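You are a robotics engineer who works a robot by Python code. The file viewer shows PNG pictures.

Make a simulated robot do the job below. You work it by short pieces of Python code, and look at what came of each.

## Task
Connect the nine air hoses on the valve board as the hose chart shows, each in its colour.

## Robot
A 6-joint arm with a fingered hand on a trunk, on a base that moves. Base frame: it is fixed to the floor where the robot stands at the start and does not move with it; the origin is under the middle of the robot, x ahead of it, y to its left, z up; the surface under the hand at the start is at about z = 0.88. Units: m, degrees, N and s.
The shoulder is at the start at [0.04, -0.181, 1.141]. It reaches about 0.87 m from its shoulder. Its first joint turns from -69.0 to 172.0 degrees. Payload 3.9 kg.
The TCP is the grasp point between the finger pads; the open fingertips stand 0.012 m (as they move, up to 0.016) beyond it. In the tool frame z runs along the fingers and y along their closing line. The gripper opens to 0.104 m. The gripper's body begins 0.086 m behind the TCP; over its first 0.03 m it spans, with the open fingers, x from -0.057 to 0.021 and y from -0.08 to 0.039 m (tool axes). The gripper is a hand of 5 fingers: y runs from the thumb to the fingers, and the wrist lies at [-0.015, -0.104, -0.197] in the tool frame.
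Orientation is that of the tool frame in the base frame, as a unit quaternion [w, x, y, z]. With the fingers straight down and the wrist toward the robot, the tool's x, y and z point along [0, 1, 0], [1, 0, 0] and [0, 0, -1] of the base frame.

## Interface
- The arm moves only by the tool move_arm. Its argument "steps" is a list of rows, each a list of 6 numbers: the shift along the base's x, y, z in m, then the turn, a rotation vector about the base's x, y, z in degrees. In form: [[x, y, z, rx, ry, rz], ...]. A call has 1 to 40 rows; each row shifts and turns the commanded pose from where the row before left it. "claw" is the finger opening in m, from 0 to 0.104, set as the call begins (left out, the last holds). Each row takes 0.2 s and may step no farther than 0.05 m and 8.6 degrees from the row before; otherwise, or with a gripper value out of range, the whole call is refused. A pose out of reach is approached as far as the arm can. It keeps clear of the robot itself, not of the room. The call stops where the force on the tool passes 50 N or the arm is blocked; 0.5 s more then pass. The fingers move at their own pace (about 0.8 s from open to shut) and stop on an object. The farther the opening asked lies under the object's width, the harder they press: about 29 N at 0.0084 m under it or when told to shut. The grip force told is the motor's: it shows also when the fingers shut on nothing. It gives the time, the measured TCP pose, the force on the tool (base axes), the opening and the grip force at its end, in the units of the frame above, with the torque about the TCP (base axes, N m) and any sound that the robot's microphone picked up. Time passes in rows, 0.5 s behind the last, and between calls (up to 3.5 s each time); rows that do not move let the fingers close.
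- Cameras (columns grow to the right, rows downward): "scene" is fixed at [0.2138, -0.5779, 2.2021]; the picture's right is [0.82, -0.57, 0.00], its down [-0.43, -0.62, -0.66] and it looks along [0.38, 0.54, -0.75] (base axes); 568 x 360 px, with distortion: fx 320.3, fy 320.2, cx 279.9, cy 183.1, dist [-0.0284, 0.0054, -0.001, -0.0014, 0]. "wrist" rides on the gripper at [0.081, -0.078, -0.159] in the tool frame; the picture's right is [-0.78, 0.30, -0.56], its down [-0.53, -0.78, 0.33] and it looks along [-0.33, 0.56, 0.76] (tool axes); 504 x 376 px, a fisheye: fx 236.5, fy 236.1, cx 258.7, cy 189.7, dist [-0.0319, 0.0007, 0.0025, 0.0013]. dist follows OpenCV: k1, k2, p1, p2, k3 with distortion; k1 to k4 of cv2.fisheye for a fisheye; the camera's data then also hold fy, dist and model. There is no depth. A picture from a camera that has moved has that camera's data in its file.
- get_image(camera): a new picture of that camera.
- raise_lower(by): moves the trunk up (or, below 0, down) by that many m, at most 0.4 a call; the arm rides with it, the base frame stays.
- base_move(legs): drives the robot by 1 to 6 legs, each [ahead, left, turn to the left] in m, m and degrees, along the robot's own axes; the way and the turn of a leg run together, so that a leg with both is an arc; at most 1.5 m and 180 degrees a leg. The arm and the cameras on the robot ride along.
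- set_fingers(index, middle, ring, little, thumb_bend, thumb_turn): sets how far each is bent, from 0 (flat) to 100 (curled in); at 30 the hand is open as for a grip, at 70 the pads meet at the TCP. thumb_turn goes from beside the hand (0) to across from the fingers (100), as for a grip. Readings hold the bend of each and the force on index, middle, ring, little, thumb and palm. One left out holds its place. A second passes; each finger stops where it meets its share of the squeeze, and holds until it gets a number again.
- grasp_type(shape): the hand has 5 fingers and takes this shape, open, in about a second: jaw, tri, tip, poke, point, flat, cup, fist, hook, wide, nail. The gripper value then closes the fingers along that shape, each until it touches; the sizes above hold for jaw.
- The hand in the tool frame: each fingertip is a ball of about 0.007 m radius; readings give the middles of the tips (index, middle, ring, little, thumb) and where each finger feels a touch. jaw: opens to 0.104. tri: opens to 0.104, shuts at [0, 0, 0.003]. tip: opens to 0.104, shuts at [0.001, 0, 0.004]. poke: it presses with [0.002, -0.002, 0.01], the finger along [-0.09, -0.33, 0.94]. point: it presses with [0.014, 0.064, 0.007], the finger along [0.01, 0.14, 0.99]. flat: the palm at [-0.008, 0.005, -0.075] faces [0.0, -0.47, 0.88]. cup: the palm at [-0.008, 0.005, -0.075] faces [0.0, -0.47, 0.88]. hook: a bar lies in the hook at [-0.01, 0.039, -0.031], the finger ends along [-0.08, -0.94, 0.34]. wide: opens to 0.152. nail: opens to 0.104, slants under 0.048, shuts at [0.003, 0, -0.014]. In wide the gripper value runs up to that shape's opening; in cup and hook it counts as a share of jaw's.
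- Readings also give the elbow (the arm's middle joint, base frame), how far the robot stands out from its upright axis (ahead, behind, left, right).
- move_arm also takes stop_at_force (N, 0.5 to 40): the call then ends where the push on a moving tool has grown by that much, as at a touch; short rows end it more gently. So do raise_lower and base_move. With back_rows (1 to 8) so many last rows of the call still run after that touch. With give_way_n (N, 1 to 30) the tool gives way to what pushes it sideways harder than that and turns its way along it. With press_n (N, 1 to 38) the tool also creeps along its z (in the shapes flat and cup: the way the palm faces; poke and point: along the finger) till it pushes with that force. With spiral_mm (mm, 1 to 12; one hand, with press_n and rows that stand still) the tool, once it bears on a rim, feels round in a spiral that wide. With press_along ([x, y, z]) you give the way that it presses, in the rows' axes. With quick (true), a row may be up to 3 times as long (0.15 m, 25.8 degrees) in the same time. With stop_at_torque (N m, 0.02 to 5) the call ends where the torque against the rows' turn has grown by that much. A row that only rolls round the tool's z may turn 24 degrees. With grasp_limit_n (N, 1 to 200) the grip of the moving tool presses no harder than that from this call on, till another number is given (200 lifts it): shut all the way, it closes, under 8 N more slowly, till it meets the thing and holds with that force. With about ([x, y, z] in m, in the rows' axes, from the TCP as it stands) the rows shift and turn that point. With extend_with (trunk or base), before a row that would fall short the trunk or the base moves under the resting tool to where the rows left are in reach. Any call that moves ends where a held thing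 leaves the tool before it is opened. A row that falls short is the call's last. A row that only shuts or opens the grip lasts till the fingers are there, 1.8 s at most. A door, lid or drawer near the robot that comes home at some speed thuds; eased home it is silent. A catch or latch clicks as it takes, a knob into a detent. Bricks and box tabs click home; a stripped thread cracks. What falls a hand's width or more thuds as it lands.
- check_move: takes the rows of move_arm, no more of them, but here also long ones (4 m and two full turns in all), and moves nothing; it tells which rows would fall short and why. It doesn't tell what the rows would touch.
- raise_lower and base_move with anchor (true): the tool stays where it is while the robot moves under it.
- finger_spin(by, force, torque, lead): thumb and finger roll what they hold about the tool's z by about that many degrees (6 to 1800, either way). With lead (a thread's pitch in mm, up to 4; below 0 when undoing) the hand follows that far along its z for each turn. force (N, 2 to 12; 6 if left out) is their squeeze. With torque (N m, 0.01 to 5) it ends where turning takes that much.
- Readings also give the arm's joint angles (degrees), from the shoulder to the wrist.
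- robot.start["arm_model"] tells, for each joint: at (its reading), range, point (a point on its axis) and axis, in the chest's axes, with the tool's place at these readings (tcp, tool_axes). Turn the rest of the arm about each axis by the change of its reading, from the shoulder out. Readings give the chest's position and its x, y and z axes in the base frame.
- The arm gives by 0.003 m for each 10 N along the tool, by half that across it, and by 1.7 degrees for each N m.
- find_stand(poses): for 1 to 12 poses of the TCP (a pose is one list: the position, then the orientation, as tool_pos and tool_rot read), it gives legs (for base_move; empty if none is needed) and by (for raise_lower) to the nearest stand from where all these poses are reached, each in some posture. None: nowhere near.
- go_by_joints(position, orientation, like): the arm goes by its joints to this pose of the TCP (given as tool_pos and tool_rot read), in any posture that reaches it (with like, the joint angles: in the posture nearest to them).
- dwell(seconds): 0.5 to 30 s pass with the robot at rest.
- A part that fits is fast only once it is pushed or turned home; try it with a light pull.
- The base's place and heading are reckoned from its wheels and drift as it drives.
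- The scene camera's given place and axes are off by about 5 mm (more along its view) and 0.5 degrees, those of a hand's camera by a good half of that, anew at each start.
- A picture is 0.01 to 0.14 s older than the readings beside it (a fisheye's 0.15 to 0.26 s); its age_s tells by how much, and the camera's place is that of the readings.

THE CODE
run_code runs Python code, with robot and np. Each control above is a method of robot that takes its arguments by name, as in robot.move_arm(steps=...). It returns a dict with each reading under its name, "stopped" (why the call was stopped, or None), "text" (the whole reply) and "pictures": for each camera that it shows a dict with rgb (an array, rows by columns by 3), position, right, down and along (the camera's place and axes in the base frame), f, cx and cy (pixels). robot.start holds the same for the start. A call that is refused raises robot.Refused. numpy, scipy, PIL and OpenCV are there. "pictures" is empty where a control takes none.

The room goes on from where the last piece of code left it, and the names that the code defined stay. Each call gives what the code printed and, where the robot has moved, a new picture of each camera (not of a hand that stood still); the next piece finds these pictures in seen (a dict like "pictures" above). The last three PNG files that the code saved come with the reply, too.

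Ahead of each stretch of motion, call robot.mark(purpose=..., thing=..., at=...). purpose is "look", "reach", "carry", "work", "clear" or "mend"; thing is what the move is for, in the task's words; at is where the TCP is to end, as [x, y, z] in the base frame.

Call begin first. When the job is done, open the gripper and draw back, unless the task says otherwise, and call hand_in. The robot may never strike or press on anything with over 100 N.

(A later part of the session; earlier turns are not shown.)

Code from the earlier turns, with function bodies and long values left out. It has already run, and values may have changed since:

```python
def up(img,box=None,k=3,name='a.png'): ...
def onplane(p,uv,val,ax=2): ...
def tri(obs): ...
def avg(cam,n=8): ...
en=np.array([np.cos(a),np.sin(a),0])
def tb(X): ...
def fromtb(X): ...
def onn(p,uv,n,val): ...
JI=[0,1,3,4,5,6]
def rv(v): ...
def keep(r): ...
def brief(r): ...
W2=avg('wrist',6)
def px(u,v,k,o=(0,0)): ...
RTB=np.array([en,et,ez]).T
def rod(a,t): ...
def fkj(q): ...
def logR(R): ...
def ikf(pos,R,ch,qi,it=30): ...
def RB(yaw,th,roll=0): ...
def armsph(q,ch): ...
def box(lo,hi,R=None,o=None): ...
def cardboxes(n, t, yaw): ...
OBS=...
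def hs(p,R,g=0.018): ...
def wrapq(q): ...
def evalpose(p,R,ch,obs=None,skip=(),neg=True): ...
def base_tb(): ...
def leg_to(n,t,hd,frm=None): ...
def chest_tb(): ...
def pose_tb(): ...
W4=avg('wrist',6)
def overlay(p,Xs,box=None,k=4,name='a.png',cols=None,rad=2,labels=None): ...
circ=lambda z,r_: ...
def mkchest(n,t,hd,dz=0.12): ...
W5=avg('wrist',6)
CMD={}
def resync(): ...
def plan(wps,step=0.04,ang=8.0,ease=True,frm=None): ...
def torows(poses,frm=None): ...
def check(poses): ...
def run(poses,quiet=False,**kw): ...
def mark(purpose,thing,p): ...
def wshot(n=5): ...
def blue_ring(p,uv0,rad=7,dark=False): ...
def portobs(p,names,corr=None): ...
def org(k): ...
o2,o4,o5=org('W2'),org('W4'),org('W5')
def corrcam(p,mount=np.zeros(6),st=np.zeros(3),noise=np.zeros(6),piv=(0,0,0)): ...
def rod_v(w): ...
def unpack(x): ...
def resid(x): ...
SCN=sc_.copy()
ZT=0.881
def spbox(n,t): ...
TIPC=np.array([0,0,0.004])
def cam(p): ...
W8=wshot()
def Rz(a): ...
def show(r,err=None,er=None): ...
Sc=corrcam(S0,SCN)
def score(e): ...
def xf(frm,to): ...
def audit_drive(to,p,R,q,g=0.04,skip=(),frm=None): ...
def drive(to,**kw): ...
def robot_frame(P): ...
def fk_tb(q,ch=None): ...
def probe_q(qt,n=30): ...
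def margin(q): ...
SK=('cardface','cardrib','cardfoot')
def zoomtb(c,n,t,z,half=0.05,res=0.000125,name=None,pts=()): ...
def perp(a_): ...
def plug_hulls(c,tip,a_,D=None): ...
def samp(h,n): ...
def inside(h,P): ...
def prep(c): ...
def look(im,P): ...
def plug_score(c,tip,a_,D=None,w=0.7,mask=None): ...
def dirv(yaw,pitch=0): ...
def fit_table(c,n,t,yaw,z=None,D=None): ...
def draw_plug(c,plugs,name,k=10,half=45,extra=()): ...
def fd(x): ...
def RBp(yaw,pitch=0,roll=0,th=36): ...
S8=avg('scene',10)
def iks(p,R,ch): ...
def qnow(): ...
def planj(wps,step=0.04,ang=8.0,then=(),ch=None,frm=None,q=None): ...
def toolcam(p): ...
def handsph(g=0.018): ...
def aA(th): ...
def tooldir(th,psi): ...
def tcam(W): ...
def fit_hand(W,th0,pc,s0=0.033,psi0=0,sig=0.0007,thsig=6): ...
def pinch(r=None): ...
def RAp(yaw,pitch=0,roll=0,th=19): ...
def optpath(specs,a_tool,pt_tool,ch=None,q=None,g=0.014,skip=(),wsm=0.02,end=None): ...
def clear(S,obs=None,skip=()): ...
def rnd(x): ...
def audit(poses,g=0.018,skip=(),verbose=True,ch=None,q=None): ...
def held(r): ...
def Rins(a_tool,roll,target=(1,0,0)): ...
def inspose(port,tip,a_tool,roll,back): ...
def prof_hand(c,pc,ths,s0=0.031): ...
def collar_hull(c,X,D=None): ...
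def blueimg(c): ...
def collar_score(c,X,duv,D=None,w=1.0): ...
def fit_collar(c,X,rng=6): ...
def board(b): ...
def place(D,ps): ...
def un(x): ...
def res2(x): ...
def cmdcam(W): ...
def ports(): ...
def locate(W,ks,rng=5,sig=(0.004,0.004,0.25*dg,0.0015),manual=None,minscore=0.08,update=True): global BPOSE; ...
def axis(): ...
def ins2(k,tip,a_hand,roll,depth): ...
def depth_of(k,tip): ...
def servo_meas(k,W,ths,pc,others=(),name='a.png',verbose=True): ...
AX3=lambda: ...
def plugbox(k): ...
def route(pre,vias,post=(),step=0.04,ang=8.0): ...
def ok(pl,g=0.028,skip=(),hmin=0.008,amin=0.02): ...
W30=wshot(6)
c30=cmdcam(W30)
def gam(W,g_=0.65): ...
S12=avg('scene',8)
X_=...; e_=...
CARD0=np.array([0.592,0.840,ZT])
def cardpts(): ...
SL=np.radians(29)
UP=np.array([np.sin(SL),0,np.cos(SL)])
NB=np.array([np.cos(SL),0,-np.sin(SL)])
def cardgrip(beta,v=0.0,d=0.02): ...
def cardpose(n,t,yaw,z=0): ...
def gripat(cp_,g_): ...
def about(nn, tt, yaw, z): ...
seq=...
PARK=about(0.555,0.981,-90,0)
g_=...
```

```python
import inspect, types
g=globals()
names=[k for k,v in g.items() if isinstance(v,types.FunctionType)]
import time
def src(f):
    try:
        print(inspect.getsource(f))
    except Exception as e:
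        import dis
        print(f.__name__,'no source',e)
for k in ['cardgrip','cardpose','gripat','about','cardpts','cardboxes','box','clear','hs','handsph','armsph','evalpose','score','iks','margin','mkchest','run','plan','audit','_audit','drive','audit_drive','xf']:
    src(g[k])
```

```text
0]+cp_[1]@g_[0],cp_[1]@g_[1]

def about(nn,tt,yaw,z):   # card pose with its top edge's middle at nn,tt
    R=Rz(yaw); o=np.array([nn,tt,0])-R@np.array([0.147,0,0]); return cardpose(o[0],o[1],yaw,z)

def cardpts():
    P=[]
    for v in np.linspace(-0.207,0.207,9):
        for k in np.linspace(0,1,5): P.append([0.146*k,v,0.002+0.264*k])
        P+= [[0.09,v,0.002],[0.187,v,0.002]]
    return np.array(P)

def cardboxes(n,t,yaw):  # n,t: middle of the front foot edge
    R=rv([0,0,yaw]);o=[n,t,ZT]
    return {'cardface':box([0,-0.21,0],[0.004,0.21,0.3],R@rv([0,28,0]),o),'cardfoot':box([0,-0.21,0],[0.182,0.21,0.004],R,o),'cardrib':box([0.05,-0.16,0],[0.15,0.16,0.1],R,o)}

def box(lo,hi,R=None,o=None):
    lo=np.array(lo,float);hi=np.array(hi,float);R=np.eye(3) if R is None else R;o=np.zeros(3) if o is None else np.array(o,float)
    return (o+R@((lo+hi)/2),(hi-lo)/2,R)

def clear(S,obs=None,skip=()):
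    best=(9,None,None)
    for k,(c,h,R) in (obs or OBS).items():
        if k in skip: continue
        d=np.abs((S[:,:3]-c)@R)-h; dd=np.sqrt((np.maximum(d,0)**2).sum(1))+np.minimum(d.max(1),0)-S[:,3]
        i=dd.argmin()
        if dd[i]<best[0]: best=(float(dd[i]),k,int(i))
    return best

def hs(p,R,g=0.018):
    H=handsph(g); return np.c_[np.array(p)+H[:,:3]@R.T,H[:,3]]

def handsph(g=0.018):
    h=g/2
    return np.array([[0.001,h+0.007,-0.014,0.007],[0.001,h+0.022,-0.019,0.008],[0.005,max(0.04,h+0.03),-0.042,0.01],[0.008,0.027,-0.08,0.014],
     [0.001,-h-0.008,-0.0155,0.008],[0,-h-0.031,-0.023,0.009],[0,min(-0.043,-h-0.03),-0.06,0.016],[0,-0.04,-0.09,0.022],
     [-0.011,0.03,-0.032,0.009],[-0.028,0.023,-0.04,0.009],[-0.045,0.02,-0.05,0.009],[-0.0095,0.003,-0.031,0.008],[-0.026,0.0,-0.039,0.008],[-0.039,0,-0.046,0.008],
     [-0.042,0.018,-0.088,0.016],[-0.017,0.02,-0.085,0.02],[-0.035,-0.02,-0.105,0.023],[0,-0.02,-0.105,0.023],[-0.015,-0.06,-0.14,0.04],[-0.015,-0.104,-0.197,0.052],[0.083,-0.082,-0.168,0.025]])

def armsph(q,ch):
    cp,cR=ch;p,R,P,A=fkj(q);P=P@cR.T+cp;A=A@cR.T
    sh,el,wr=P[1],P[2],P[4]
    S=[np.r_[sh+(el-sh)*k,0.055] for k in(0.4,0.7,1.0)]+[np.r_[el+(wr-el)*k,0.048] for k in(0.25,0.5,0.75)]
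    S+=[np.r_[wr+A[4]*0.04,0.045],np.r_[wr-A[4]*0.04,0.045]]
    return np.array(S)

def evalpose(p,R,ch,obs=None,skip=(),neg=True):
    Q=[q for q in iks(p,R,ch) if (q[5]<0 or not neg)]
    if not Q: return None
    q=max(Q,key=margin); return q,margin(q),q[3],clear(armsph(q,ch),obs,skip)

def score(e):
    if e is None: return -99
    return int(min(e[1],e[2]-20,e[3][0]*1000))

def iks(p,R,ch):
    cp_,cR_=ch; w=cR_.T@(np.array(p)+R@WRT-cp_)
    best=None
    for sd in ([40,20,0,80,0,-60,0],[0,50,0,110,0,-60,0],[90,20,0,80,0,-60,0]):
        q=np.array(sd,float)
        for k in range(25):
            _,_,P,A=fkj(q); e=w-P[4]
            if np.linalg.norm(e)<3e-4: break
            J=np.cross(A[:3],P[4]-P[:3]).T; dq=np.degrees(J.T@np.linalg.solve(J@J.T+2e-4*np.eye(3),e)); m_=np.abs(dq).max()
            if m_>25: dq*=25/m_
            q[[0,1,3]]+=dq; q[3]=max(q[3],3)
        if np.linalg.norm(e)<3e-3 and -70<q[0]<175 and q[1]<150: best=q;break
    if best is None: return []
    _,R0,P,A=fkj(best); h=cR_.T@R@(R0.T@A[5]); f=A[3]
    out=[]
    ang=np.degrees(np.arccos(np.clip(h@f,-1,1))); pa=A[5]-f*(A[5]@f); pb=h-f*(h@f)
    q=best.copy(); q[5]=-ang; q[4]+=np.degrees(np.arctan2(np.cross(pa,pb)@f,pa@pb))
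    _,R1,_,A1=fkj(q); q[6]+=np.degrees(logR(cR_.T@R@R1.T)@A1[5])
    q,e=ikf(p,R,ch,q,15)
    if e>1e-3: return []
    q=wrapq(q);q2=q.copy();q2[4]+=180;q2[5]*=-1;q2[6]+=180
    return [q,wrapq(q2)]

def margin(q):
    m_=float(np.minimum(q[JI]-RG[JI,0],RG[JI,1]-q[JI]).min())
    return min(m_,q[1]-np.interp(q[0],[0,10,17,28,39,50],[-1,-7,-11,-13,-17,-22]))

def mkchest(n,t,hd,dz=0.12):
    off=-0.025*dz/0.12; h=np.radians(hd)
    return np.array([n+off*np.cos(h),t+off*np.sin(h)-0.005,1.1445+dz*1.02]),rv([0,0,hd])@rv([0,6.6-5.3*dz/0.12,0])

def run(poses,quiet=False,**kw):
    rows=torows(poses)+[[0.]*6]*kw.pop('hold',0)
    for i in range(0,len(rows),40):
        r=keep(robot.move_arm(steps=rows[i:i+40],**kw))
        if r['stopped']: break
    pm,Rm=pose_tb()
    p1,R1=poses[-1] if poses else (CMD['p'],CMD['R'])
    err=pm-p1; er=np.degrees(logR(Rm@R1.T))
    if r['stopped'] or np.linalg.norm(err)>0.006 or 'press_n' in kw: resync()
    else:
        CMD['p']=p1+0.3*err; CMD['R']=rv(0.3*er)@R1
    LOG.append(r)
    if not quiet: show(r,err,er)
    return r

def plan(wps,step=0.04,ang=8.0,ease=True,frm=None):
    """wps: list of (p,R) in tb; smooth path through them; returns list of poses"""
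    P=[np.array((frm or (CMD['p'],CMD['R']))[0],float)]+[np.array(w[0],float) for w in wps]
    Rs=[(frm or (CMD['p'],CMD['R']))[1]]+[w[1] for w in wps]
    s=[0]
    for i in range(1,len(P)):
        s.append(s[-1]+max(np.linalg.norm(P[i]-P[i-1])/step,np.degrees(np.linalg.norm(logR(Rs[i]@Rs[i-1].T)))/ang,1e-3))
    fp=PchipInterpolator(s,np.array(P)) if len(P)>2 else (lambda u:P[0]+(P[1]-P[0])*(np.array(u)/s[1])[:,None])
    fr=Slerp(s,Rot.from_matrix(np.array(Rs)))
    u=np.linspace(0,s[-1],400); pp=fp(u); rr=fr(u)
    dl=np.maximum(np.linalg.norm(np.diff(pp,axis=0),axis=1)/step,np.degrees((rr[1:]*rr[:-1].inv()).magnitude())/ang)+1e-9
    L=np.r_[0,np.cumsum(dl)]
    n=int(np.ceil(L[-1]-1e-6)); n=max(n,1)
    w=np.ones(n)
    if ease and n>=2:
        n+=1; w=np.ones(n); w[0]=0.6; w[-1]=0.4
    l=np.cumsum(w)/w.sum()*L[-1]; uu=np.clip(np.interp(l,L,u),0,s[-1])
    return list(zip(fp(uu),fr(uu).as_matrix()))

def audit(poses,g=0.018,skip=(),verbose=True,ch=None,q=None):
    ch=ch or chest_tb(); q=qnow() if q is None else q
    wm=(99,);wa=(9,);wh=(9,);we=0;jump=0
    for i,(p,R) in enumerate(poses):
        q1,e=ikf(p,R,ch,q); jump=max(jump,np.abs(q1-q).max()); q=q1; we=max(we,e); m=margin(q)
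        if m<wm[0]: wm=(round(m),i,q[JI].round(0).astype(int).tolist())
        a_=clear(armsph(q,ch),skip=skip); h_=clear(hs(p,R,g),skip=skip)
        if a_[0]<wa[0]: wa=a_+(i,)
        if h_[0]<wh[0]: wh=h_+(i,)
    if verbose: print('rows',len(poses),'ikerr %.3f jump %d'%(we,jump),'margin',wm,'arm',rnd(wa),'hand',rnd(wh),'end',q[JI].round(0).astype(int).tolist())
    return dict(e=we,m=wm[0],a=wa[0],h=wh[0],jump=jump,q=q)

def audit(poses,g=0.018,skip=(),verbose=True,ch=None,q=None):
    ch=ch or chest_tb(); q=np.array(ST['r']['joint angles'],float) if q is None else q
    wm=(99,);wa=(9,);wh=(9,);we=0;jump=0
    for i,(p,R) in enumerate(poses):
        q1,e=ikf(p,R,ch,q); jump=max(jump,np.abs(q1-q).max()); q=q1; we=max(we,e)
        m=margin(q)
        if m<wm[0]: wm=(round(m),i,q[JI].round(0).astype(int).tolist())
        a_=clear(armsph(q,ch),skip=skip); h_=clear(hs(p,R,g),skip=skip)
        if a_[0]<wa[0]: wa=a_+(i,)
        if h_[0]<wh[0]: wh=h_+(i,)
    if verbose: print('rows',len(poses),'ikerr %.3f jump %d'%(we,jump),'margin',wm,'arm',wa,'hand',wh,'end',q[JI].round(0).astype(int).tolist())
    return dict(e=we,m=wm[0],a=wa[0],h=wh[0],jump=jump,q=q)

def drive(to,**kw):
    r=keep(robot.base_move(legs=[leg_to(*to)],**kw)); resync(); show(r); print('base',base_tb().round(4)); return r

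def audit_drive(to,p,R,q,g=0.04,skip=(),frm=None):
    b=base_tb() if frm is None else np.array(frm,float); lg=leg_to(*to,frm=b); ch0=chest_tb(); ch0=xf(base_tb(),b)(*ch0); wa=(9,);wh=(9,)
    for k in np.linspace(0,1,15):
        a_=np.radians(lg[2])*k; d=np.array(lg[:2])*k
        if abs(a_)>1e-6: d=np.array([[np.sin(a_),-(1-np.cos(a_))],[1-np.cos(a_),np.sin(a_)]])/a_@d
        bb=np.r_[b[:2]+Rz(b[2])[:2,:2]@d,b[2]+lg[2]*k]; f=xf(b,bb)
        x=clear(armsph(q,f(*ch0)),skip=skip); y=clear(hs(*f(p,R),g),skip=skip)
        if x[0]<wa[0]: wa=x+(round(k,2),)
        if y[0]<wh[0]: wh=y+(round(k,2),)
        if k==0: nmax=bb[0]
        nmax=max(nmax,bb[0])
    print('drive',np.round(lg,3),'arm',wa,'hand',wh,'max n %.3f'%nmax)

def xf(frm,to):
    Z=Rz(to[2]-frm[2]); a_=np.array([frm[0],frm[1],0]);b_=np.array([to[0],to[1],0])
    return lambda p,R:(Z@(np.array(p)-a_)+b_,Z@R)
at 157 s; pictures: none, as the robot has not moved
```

```python
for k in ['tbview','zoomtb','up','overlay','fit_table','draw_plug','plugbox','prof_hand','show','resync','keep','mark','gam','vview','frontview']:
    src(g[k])
print({k:(v[0].round(3),v[1].round(3)) for k,v in OBS.items()})
S=avg('scene',6); up(S['rgb'],k=3,name='a.png')
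W=wshot(4); up(W['rgb'],k=2,name='b.png')
```

```text
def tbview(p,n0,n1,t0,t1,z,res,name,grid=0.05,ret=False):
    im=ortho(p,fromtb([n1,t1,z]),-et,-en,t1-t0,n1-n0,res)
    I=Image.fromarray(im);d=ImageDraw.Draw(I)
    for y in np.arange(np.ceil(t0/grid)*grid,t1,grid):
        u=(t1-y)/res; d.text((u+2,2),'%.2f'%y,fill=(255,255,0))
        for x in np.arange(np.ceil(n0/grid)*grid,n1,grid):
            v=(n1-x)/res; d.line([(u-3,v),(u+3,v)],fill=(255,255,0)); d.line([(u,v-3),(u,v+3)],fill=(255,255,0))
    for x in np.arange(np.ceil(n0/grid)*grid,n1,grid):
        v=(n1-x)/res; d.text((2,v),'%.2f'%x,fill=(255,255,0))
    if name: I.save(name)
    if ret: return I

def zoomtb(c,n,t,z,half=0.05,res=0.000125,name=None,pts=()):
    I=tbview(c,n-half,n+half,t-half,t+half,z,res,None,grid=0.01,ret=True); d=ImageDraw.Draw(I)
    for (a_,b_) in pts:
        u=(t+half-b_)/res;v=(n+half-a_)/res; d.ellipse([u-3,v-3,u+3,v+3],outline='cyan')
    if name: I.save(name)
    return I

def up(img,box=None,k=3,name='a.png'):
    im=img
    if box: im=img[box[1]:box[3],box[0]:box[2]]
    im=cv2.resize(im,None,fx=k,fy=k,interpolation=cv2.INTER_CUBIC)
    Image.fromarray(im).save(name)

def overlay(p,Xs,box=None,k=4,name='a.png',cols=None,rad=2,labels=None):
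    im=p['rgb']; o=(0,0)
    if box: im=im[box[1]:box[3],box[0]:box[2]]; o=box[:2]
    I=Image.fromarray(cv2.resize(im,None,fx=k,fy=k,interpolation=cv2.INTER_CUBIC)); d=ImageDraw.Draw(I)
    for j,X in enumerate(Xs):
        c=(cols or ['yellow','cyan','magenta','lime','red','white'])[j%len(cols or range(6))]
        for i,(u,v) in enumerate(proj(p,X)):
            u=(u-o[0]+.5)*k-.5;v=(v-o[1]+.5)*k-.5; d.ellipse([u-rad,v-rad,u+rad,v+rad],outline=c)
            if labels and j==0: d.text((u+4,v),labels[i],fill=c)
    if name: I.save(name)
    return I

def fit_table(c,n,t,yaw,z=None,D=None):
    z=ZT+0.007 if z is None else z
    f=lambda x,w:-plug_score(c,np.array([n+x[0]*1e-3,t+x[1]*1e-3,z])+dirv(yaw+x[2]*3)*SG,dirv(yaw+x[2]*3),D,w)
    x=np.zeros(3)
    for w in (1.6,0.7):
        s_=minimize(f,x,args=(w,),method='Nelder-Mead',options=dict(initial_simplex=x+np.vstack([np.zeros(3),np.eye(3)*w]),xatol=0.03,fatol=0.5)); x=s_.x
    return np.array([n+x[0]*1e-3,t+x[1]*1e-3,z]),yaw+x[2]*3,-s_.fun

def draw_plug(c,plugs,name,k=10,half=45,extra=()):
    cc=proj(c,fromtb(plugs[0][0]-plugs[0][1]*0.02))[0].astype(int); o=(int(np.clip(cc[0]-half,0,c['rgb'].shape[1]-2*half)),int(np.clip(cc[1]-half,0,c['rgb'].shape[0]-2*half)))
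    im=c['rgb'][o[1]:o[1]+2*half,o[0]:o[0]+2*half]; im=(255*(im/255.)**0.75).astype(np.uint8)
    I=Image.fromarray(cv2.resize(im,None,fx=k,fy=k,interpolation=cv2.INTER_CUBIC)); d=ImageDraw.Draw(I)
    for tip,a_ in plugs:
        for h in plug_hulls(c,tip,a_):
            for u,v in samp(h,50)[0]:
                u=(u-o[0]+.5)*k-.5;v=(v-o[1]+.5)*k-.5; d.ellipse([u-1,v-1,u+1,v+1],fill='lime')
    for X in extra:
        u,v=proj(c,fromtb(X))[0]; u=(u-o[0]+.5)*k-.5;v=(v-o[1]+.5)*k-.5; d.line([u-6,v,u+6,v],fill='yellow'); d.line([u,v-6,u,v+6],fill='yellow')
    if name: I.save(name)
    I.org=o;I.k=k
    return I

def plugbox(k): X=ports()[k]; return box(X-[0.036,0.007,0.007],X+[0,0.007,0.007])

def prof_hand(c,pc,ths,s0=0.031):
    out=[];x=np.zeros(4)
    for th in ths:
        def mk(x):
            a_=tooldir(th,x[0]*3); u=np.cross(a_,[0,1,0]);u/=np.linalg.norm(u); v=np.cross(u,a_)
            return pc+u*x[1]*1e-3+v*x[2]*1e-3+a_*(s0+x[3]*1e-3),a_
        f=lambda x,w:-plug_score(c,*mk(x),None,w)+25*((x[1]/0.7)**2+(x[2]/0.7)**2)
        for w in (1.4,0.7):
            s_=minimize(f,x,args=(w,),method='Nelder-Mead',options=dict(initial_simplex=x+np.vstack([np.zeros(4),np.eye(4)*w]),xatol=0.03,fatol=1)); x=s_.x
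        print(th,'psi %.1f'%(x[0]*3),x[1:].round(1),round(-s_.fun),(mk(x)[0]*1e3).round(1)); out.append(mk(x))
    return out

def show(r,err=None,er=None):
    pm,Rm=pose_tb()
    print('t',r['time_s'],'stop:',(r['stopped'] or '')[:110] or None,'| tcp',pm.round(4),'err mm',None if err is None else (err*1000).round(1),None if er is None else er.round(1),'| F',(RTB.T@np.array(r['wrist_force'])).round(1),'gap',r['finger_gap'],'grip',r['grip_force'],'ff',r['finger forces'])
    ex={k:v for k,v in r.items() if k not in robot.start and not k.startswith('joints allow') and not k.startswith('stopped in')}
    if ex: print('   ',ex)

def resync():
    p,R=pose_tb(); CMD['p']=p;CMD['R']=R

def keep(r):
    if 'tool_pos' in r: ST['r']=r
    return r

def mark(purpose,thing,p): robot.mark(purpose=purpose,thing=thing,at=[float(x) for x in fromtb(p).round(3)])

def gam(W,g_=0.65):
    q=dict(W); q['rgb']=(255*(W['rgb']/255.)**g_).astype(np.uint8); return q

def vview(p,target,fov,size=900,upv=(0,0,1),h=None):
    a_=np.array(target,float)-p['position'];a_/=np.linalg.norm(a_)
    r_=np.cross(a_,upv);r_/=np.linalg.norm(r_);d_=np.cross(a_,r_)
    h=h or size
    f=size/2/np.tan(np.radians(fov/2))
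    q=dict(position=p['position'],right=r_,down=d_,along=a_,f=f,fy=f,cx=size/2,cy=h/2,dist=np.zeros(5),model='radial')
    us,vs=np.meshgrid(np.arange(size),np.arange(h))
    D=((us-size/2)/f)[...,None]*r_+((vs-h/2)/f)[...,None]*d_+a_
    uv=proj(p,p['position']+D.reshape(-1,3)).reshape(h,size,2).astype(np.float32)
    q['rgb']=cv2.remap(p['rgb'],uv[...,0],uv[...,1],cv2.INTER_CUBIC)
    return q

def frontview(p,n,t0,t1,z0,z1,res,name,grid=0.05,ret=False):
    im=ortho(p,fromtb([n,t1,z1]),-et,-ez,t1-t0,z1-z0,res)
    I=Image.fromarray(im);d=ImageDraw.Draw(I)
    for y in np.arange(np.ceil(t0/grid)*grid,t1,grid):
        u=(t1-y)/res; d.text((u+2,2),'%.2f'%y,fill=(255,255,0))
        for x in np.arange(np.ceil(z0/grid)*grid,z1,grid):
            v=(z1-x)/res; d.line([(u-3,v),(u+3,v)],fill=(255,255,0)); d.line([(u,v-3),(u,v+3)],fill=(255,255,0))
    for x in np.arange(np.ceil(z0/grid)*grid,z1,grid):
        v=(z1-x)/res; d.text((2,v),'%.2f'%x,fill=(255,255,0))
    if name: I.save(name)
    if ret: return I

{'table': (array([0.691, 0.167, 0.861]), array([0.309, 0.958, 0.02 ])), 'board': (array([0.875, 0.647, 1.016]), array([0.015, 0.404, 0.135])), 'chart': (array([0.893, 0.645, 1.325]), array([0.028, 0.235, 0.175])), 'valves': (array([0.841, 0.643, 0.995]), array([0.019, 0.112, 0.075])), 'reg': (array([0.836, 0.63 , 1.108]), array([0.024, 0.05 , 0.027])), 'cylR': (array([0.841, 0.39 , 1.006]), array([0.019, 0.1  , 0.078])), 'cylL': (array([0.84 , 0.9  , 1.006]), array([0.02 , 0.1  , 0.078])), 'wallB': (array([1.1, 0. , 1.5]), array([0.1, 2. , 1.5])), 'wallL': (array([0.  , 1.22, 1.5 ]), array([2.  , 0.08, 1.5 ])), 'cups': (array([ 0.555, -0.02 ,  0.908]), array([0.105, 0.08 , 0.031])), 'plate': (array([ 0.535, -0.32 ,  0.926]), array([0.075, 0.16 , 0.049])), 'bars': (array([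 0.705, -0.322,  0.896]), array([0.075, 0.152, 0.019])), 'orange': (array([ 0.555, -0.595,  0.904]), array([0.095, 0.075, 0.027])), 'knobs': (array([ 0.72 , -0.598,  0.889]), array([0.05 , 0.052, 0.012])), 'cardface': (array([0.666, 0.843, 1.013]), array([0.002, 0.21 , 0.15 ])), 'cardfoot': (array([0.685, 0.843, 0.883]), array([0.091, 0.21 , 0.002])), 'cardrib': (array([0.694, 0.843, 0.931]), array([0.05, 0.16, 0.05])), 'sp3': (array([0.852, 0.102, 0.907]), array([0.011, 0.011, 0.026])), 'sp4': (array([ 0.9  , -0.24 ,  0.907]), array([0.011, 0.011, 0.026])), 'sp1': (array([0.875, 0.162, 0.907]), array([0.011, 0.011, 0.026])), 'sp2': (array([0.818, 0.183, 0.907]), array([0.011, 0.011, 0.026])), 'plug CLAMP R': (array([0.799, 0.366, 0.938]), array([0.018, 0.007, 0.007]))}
at 157 s; pictures: a.png, b.png
```

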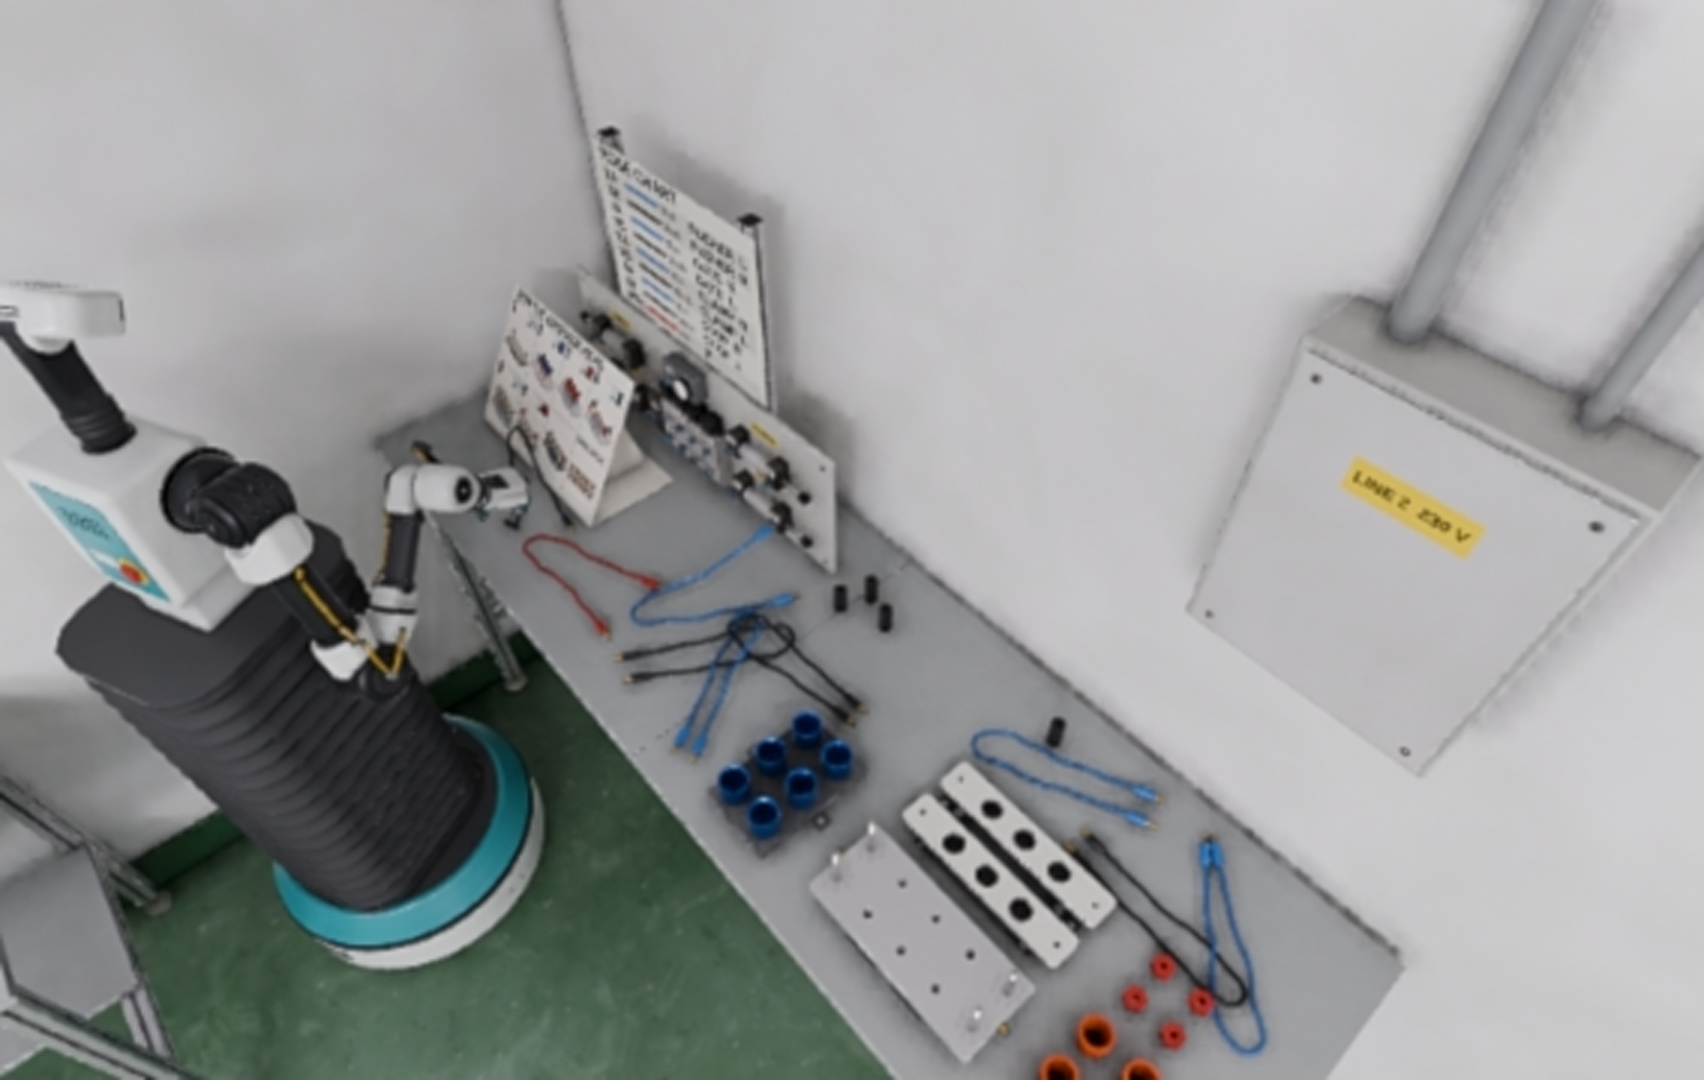

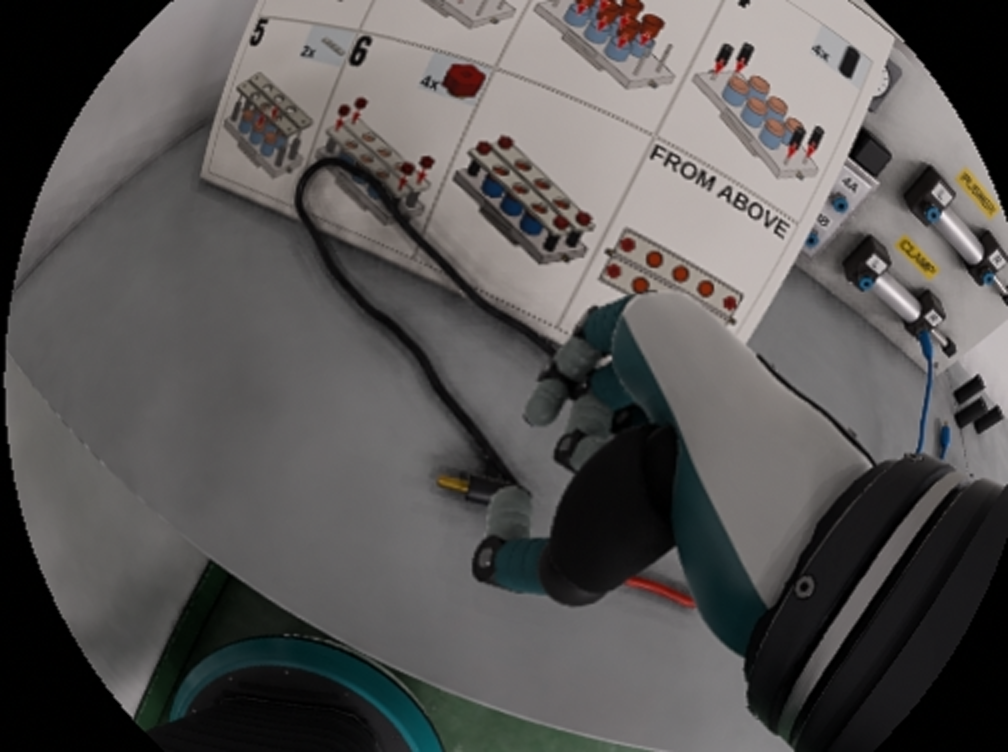

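```python
print(TIPC)
skipc=('cardface','cardfoot','cardrib')
b=base_tb(); 
for dz in (0.12,0.2):
  ch=mkchest(*b,dz)
  for beta in (0,10,20,28,40):
    g_=cardgrip(beta)
    out=[]
    for z in (0,0.06):
        p,R=gripat(cardpose(*CARD0[:2],0,z),g_); e=evalpose(p,R,ch,skip=skipc); out.append((score(e),None if e is None else e[0][JI].round().astype(int).tolist()))
    p,R=gripat(cardpose(*CARD0[:2],0,0),g_)
    print(dz,beta,out,rnd(clear(hs(p,R,0.04),skip=skipc)))
for yaw in (-90,90):
  for beta in (0,14,28):
    g_=cardgrip(beta); res=[]
    cp_=cardpose(0.54,1.128,-90) if yaw<0 else cardpose(0.54,0.92,90)
    for n_ in (-0.12,-0.06,0,0.06):
      for t_ in (0.6,0.7,0.8):
        for hd in (10,25,40,55,70,85):
          ch=mkchest(n_,t_,hd,0.2)
          s0=score(evalpose(*gripat(cp_,g_),ch,skip=skipc))
          if s0>0:
              s1=score(evalpose(*gripat((cp_[0]+[0,0,0.04],cp_[1]),g_),ch,skip=skipc)); res.append((min(s0,s1),s0,s1,n_,t_,hd))
    res.sort(reverse=True); print(yaw,beta,res[:4],rnd(clear(hs(*gripat(cp_,g_),0.03),skip=skipc)))
```

```text
[0.    0.    0.004]
0.12 0 [(-99, None), (-99, None)] (0.054, 'cylL', 1)
0.12 10 [(-99, None), (-99, None)] (0.054, 'cylL', 1)
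0.12 20 [(11, [81, 8, 38, 14, -103, 34]), (6, [92, 7, 27, 12, -103, 34])] (0.053, 'cylL', 1)
0.12 28 [(10, [75, 10, 49, 22, -105, 41]), (7, [84, 10, 43, 20, -107, 41])] (0.053, 'cylL', 1)
0.12 40 [(12, [67, 15, 62, 34, -103, 51]), (8, [74, 14, 59, 33, -107, 52])] (0.051, 'cylL', 2)
0.2 0 [(-99, None), (-99, None)] (0.054, 'cylL', 1)
0.2 10 [(-99, None), (-99, None)] (0.054, 'cylL', 1)
0.2 20 [(3, [77, 7, 23, 14, -88, 31]), (-9, [88, 7, 10, 12, -87, 30])] (0.053, 'cylL', 1)
0.2 28 [(19, [68, 10, 40, 21, -92, 37]), (17, [74, 10, 39, 21, -97, 38])] (0.053, 'cylL', 1)
0.2 40 [(23, [59, 14, 54, 33, -92, 46]), (17, [65, 14, 55, 32, -97, 48])] (0.051, 'cylL', 2)
-90 0 [(0, 3, 0, -0.12, 0.8, 40), (0, 2, 0, -0.06, 0.8, 25)] (0.104, 'wallL', 19)
-90 14 [(7, 8, 7, -0.12, 0.6, 70), (2, 5, 2, -0.06, 0.7, 40), (0, 3, 0, -0.12, 0.7, 55), (0, 1, 0, -0.06, 0.8, 25)] (0.099, 'wallL', 19)
-90 28 [(10, 11, 10, -0.06, 0.6, 55), (8, 8, 8, -0.12, 0.7, 40), (7, 11, 7, -0.12, 0.6, 70), (5, 5, 5, -0.06, 0.7, 40)] (0.089, 'wallL', 19)
90 0 [(9, 12, 9, 0.06, 0.6, 70), (9, 9, 9, 0, 0.7, 55), (6, 8, 6, -0.06, 0.7, 70), (5, 13, 5, -0.12, 0.8, 85)] (0.002, 'wallL', 15)
90 14 [(12, 20, 12, -0.06, 0.8, 85), (4, 7, 4, 0, 0.8, 40), (4, 7, 4, -0.06, 0.8, 55), (-2, 2, -2, -0.12, 0.8, 85)] (0.005, 'wallL', 3)
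90 28 [(2, 8, 2, -0.06, 0.8, 85), (2, 5, 2, 0.06, 0.7, 55), (0, 3, 0, 0, 0.7, 70), (-1, 3, -1, 0.06, 0.7, 85)] (0.007, 'wallL', 3)
at 157 s; pictures: none, as the robot has not moved
```

```python
_handsph_nail=handsph
def handsph_jaw(g=0.018):
    h=g/2; H=_handsph_nail(g)
    F=[[x,h+0.007,z,0.008] for x,z in((0.006,0.004),(-0.011,0.004),(-0.028,0),(-0.043,-0.015))]+[[x,h+0.02,z-0.02,0.009] for x,z in((0.006,0.004),(-0.011,0.004),(-0.028,0),(-0.043,-0.015))]+[[x,max(0.04,h+0.022),z-0.048,0.011] for x,z in((0.006,0.004),(-0.011,0.004),(-0.028,0),(-0.045,-0.01))]
    F+=[[0,-h-0.008,0.003,0.008],[0,-h-0.02,-0.02,0.009]]
    return np.vstack([F,H[[3,6,7]],H[14:]])
SHAPE=['nail']
def handsph(g=0.018): return handsph_jaw(g) if SHAPE[0]=='jaw' else _handsph_nail(g)
G=cardgrip(28,0,0.022); pg,Rg=gripat(cardpose(*CARD0[:2],0),G)
ppre=pg+UP*0.05
mark('reach','stand card that hides the ports',pg)
r=keep(robot.raise_lower(by=0.08)); resync(); show(r)
r=keep(robot.grasp_type(shape='jaw')); SHAPE[0]='jaw'
pl=route([],[(np.array([0.60,0.80,1.17]),rv([0,-10,0])@Rg),(np.array([0.72,0.835,1.205]),Rg)],[(ppre,Rg)])
print(ok(pl,0.05)); print([x[0].round(3).tolist() for x in pl])
```

```text
t 158.3 stop: None | tcp [0.4814 0.7354 1.0108] err mm None None | F [ 0.3 -0.6  0.3] gap 0.0287 grip 0.0 ff [0.0, 0.0, 0.1, 0.1, 0.0, 0.1]
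rows 12 ikerr 0.000 jump 17 margin (-4, 5, [40, 15, 110, 29, -119, 54]) arm (0.061, 'chart', 6, 11) hand (0.02, 'cardface', 2, 10) end [78, 11, 32, 20, -93, 35]
NOT OK ['would fall short: row 5, 6, 8 (row 5: joint 5 at its end (1 is at the shoulder); short by 0.018 m and 1.0 degrees; another posture of the arm reaches the last pose; with extend_with the robot looks for a place from which the rows are in reach)']
False
[[0.495, 0.747, 1.025], [0.516, 0.764, 1.051], [0.536, 0.778, 1.08], [0.555, 0.787, 1.111], [0.576, 0.794, 1.141], [0.6, 0.8, 1.17], [0.626, 0.805, 1.196], [0.654, 0.813, 1.22], [0.688, 0.824, 1.231], [0.716, 0.834, 1.21], [0.742, 0.838, 1.184], [0.754, 0.838, 1.175]]
at 160 s; pictures: scene, wrist
```

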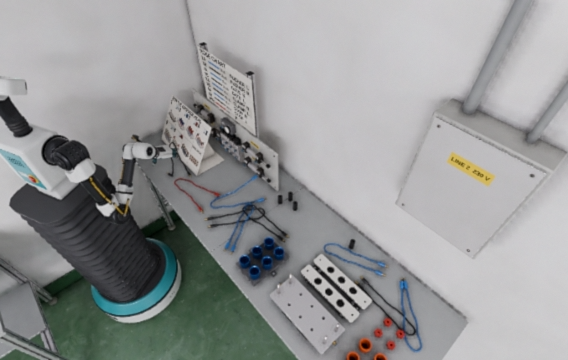

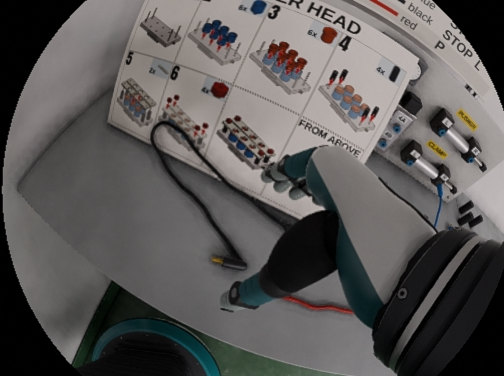

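```python
ppre=pg+UP*0.045
pl=route([],[(np.array([0.60,0.80,1.15]),rv([0,-32,0])@Rg),(np.array([0.715,0.832,1.195]),rv([0,-14,0])@Rg)],[(ppre,Rg)])
good=ok(pl,0.05); print([x[0].round(3).tolist() for x in pl])
if good:
    r=run(pl,claw=0.045,hold=1); W=wshot(4); up(gam(W)['rgb'],k=2,name='a.png')
    c=cmdcam(W); overlay(gam(c),[fromtb(np.array([CARD0+[0.147,v,0.266] for v in np.linspace(-0.207,0.207,19)]))],k=2,name='a.png')
```

```text
rows 12 ikerr 0.000 jump 21 margin (8, 0, [-4, 14, 136, 11, -88, 40]) arm (0.063, 'chart', 6, 11) hand (0.017, 'cardface', 2, 9) end [77, 11, 35, 21, -94, 36]
[[0.496, 0.744, 1.027], [0.519, 0.758, 1.055], [0.543, 0.771, 1.082], [0.566, 0.785, 1.11], [0.59, 0.796, 1.138], [0.615, 0.805, 1.166], [0.644, 0.815, 1.19], [0.677, 0.825, 1.207], [0.705, 0.831, 1.204], [0.722, 0.833, 1.189], [0.743, 0.836, 1.175], [0.752, 0.838, 1.17]]
t 165.4 stop: None | tcp [0.7531 0.8385 1.1711] err mm [1.2 0.4 0.9] [-0.  -0.   0.1] | F [0.2 0.7 1. ] gap 0.0446 grip 0.0 ff [0.1, 0.1, 0.0, 0.0, 0.1, 0.0]
at 165 s; pictures: scene, wrist, a.png
```

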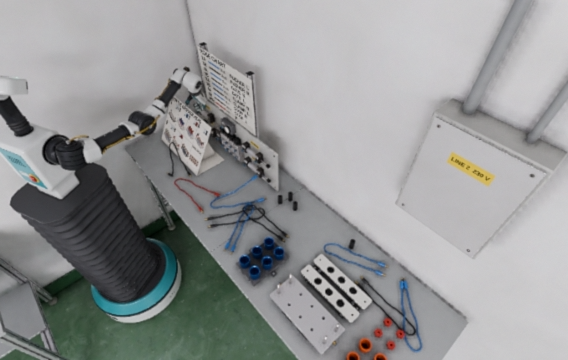

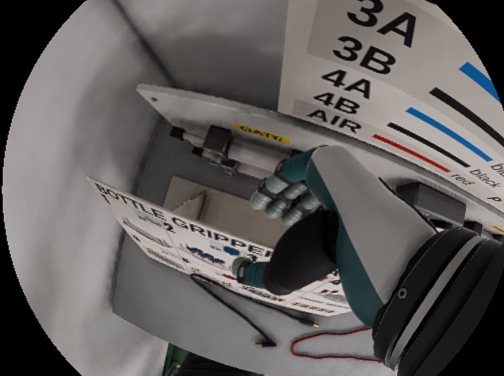

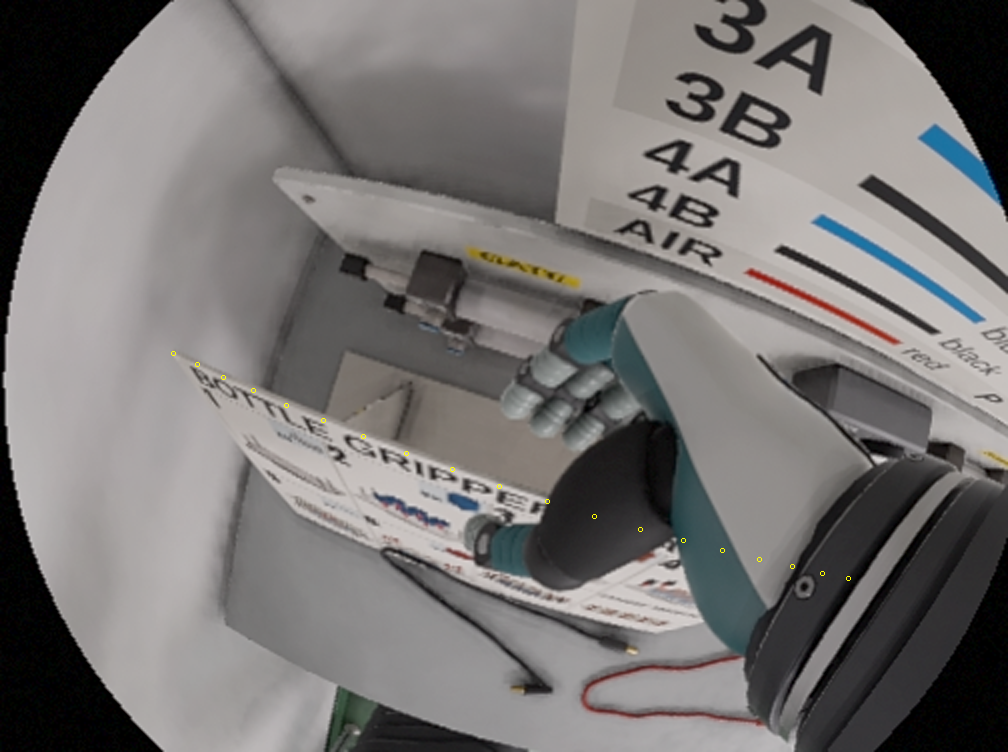

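```python
r=run(plan([(pg,Rg)],step=0.02),claw=0.03)
if not r['stopped']:
    r=run([],hold=3,claw=0,grasp_limit_n=20); print(r.get('touch'))
    F0=RTB.T@np.array(r['wrist_force'])
    mark('carry','stand card that hides the ports',pg+[0,0,0.02])
    r=run(plan([(CMD['p']+[0,0,0.012],CMD['R'])],step=0.003,ease=False),stop_at_force=7); print(r['text'])
```

```text
t 166.7 stop: None | tcp [0.7294 0.8376 1.1335] err mm [-0.6 -0.5  2.7] [-0.  -0.1  0. ] | F [ 0.2  0.3 -0.5] gap 0.0297 grip 0.1 ff [0.1, 0.0, 0.0, 0.0, 0.0, 0.1]
t 169.0 stop: None | tcp [0.7297 0.8381 1.1322] err mm [-0.2  0.1  0.6] [-0.  -0.   0.2] | F [-0.6 -0.2  0. ] gap 0.0006 grip 20.4 ff [10.6, 4.2, 0.9, 1.9, 17.2, 0.1]
    {'mean force': [0.13, -0.07, -0.08], 'touch': [[0.0056, 0.0016, 0.0042], [-0.0103, 0.0011, 0.0031], [-0.028, 0.0006, -0.001], [-0.0428, 0.0012, -0.0129], [-0.0003, -0.0007, 0.001]]}
[[0.0056, 0.0016, 0.0042], [-0.0103, 0.0011, 0.0031], [-0.028, 0.0006, -0.001], [-0.0428, 0.0012, -0.0129], [-0.0003, -0.0007, 0.001]]
t 170.2 stop: None | tcp [0.7303 0.8379 1.1441] err mm [ 0.5 -0.1  0.3] [ 0.  -0.1  0. ] | F [-0.1 -0.5 -2.3] gap 0.0006 grip 19.9 ff [10.9, 5.0, 1.0, 1.3, 17.2, 0.0]
    {'touch': [[0.0056, 0.0018, 0.0036], [-0.0106, 0.0007, 0.0037], [-0.028, 0.0015, -0.0003], [-0.0429, -0.0001, -0.0125], [-0.0008, -0.0019, 0.0018]]}
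time_s: 170.2
tool_pos: [0.6339, 0.913, 1.1441]
tool_rot: [-0.336, 0.671, 0.66, -0.024]
wrist_force: [0.0, -0.5, -2.3]
torque: [0.08, -0.09, 0.04]
finger_gap: 0.0006
grip_force: 19.9
shape: jaw
bend: [70.0, 70.0, 70.0, 71.0, 70.0, 100.0]
finger forces: [10.9, 5.0, 1.0, 1.3, 17.2, 0.0]
fingertips: [[0.0063, 0.0057, 0.004], [-0.0109, 0.0058, 0.0032], [-0.0283, 0.0075, -0.001], [-0.0433, 0.0046, -0.0113], [-0.0001, -0.0064, 0.002]]
touch: [[0.0056, 0.0018, 0.0036], [-0.0106, 0.0007, 0.0037], [-0.028, 0.0015, -0.0003], [-0.0429, -0.0001, -0.0125], [-0.0008, -0.0019, 0.0018]]
joint angles: [64.6, 11.0, 0.0, 54.9, 22.7, -101.0, 40.4]
elbow: [0.3412, 0.7403, 1.2345]
joints allow a turn about the tool's z of: [30.0, -60.0]
trunk travel left (down, up): [-0.45, 0.007]
robot x, y, heading: [-0.0545, 0.7757, 32.2]
stands out: [0.71, 0.312, 0.284, 0.389]
chest position: [-0.0751, 0.7603, 1.3459]
chest axes: [[0.8432, 0.5376, -0.0027], [-0.5376, 0.8432, 0.0027], [0.0038, -0.0008, 1.0]]
at 170 s; pictures: scene, wrist
```

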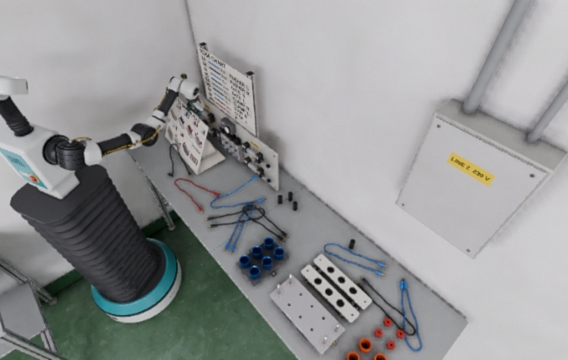

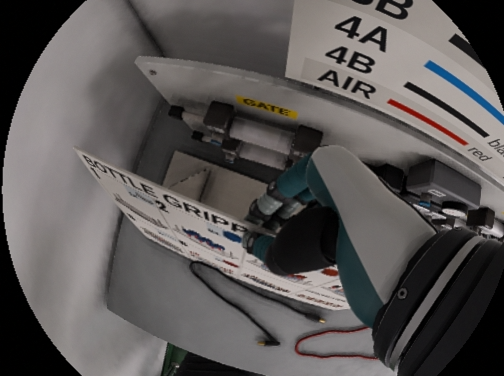

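```python
W=wshot(4); c=cmdcam(W); S=avg('scene',6); cs=corrcam(S,SCN)
def cardwire():
    P=[]
    for v in np.linspace(-0.207,0.207,19): P+=[[0.147,v,0.266],[0,v,0.001],[0.187,v,0.002]]
    for v in (-0.207,0.207):
        for k in np.linspace(0,1,12): P+=[[0.147*k,v,0.266*k],[0.187*k,v,0.002]]
    return np.array(P)
CW=cardwire()
def cardfromhand(p,R,sw=0,sy=0):
    """card pose (origin,R) from the hand pose; sw: swing about the top edge (bottom goes back), sy: about the face normal"""
    Rc=R@G[1].T; pc_=p+R@TIPC; pl_=G[0]+G[1]@TIPC
    Rc=Rc@rv(NB*sy)@rv([0,-sw,0]); return pc_-Rc@pl_,Rc
def wire(cp_,P=None): return fromtb((CW if P is None else P)@cp_[1].T+cp_[0])
overlay(gam(c),[wire(cardfromhand(CMD['p'],CMD['R'],0)),wire(cardfromhand(CMD['p'],CMD['R'],5))],k=2,name='a.png')
overlay(gam(cs),[wire(cardfromhand(CMD['p'],CMD['R'],0)),wire(cardfromhand(CMD['p'],CMD['R'],5))],box=(120,60,290,220),k=6,name='b.png')
```

```text
at 170 s; pictures: a.png, b.png
```

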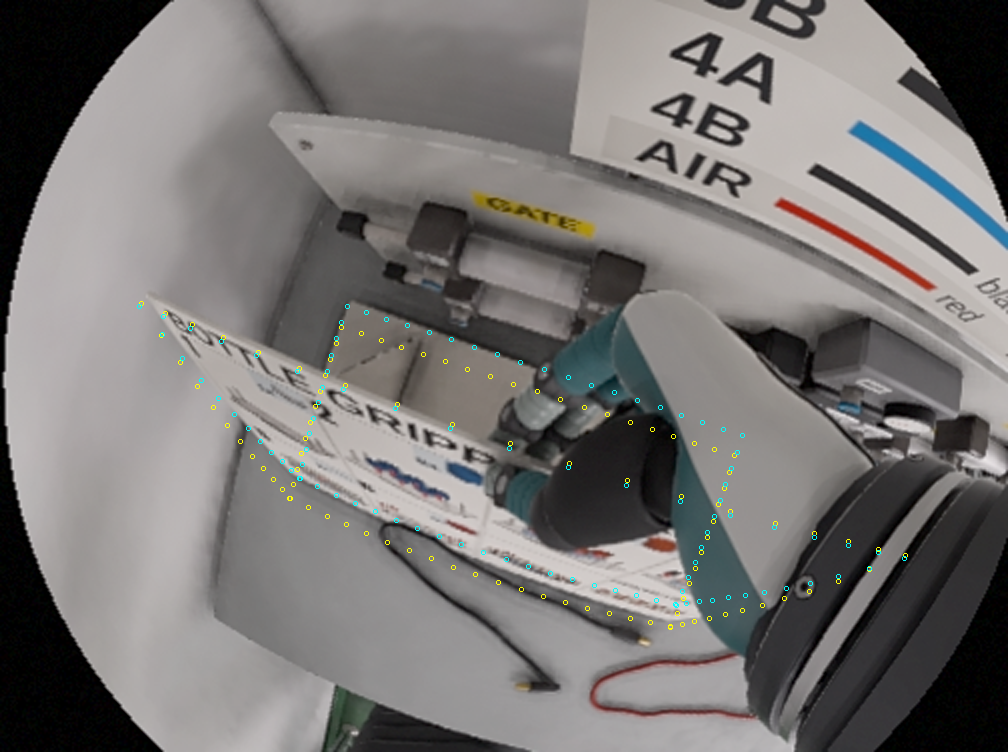

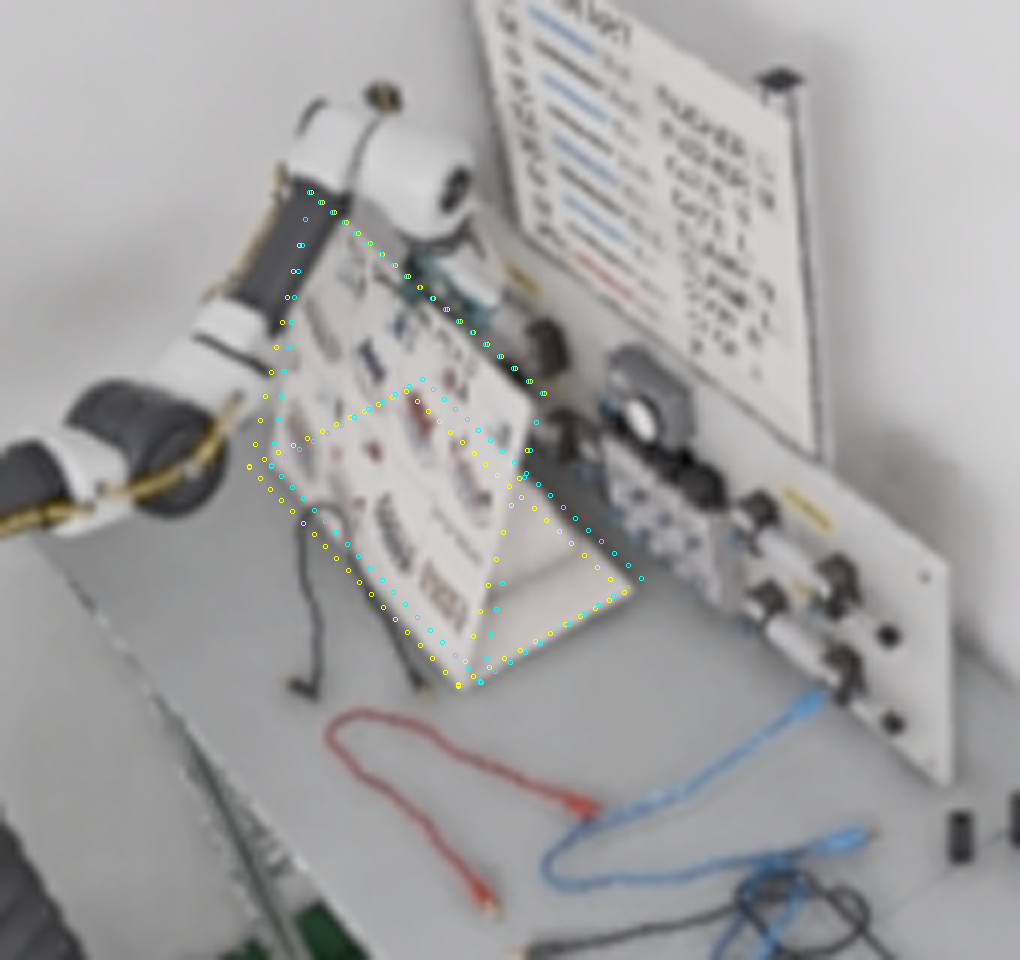

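```python
res=[]
for yaw,nc in ((-90,0.54),(-90,0.56)):
  cp_=cardpose(nc,1.125,yaw)
  for tilt in (0,-8):
    for n_ in (-0.12,-0.08,-0.04):
      for t_ in (0.65,0.72,0.8):
        for hd in (15,22,30,38,46):
          ch=mkchest(n_,t_,hd,0.2)
          p,R=gripat(cp_,G); R=cp_[1]@rv([0,tilt,0])@cp_[1].T@R
          e=evalpose(p,R,ch,skip=skipc); s0=score(e)
          if s0>0:
              s1=score(evalpose(p+[0,0,0.04],R,ch,skip=skipc)); res.append((min(s0,s1),s0,s1,nc,tilt,n_,t_,hd,e[0][JI].round().astype(int).tolist()))
res.sort(reverse=True)
for x in res[:12]: print(x)
for x in [x for x in res if x[4]==0][:8]: print(x)
```

```text
(12, 15, 12, 0.56, 0, -0.12, 0.72, 46, [63, -2, 43, -25, -99, 147])
(11, 11, 11, 0.54, 0, -0.08, 0.65, 46, [66, -11, 36, -29, -99, 155])
(10, 10, 10, 0.54, 0, -0.12, 0.72, 38, [66, -11, 36, -28, -96, 149])
(9, 12, 9, 0.56, -8, -0.12, 0.8, 38, [60, -6, 46, -32, -103, 138])
(9, 12, 9, 0.54, -8, -0.12, 0.72, 46, [64, -5, 38, -32, -103, 147])
(9, 9, 9, 0.56, 0, -0.12, 0.8, 30, [62, -13, 43, -28, -97, 140])
(8, 11, 8, 0.56, 0, -0.12, 0.8, 38, [57, -5, 55, -26, -103, 139])
(8, 11, 8, 0.54, 0, -0.12, 0.72, 46, [59, -3, 50, -26, -103, 147])
(8, 9, 8, 0.56, 0, -0.04, 0.65, 46, [62, -13, 43, -31, -103, 155])
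(8, 8, 8, 0.56, 0, -0.08, 0.72, 38, [62, -13, 44, -30, -100, 147])
(8, 8, 8, 0.56, -8, -0.12, 0.8, 30, [67, -14, 30, -33, -95, 142])
(8, 8, 8, 0.56, -8, -0.12, 0.72, 46, [69, -3, 28, -30, -97, 148])
(12, 15, 12, 0.56, 0, -0.12, 0.72, 46, [63, -2, 43, -25, -99, 147])
(11, 11, 11, 0.54, 0, -0.08, 0.65, 46, [66, -11, 36, -29, -99, 155])
(10, 10, 10, 0.54, 0, -0.12, 0.72, 38, [66, -11, 36, -28, -96, 149])
(9, 9, 9, 0.56, 0, -0.12, 0.8, 30, [62, -13, 43, -28, -97, 140])
(8, 11, 8, 0.56, 0, -0.12, 0.8, 38, [57, -5, 55, -26, -103, 139])
(8, 11, 8, 0.54, 0, -0.12, 0.72, 46, [59, -3, 50, -26, -103, 147])
(8, 9, 8, 0.56, 0, -0.04, 0.65, 46, [62, -13, 43, -31, -103, 155])
(8, 8, 8, 0.56, 0, -0.08, 0.72, 38, [62, -13, 44, -30, -100, 147])
at 170 s; pictures: none, as the robot has not moved
```

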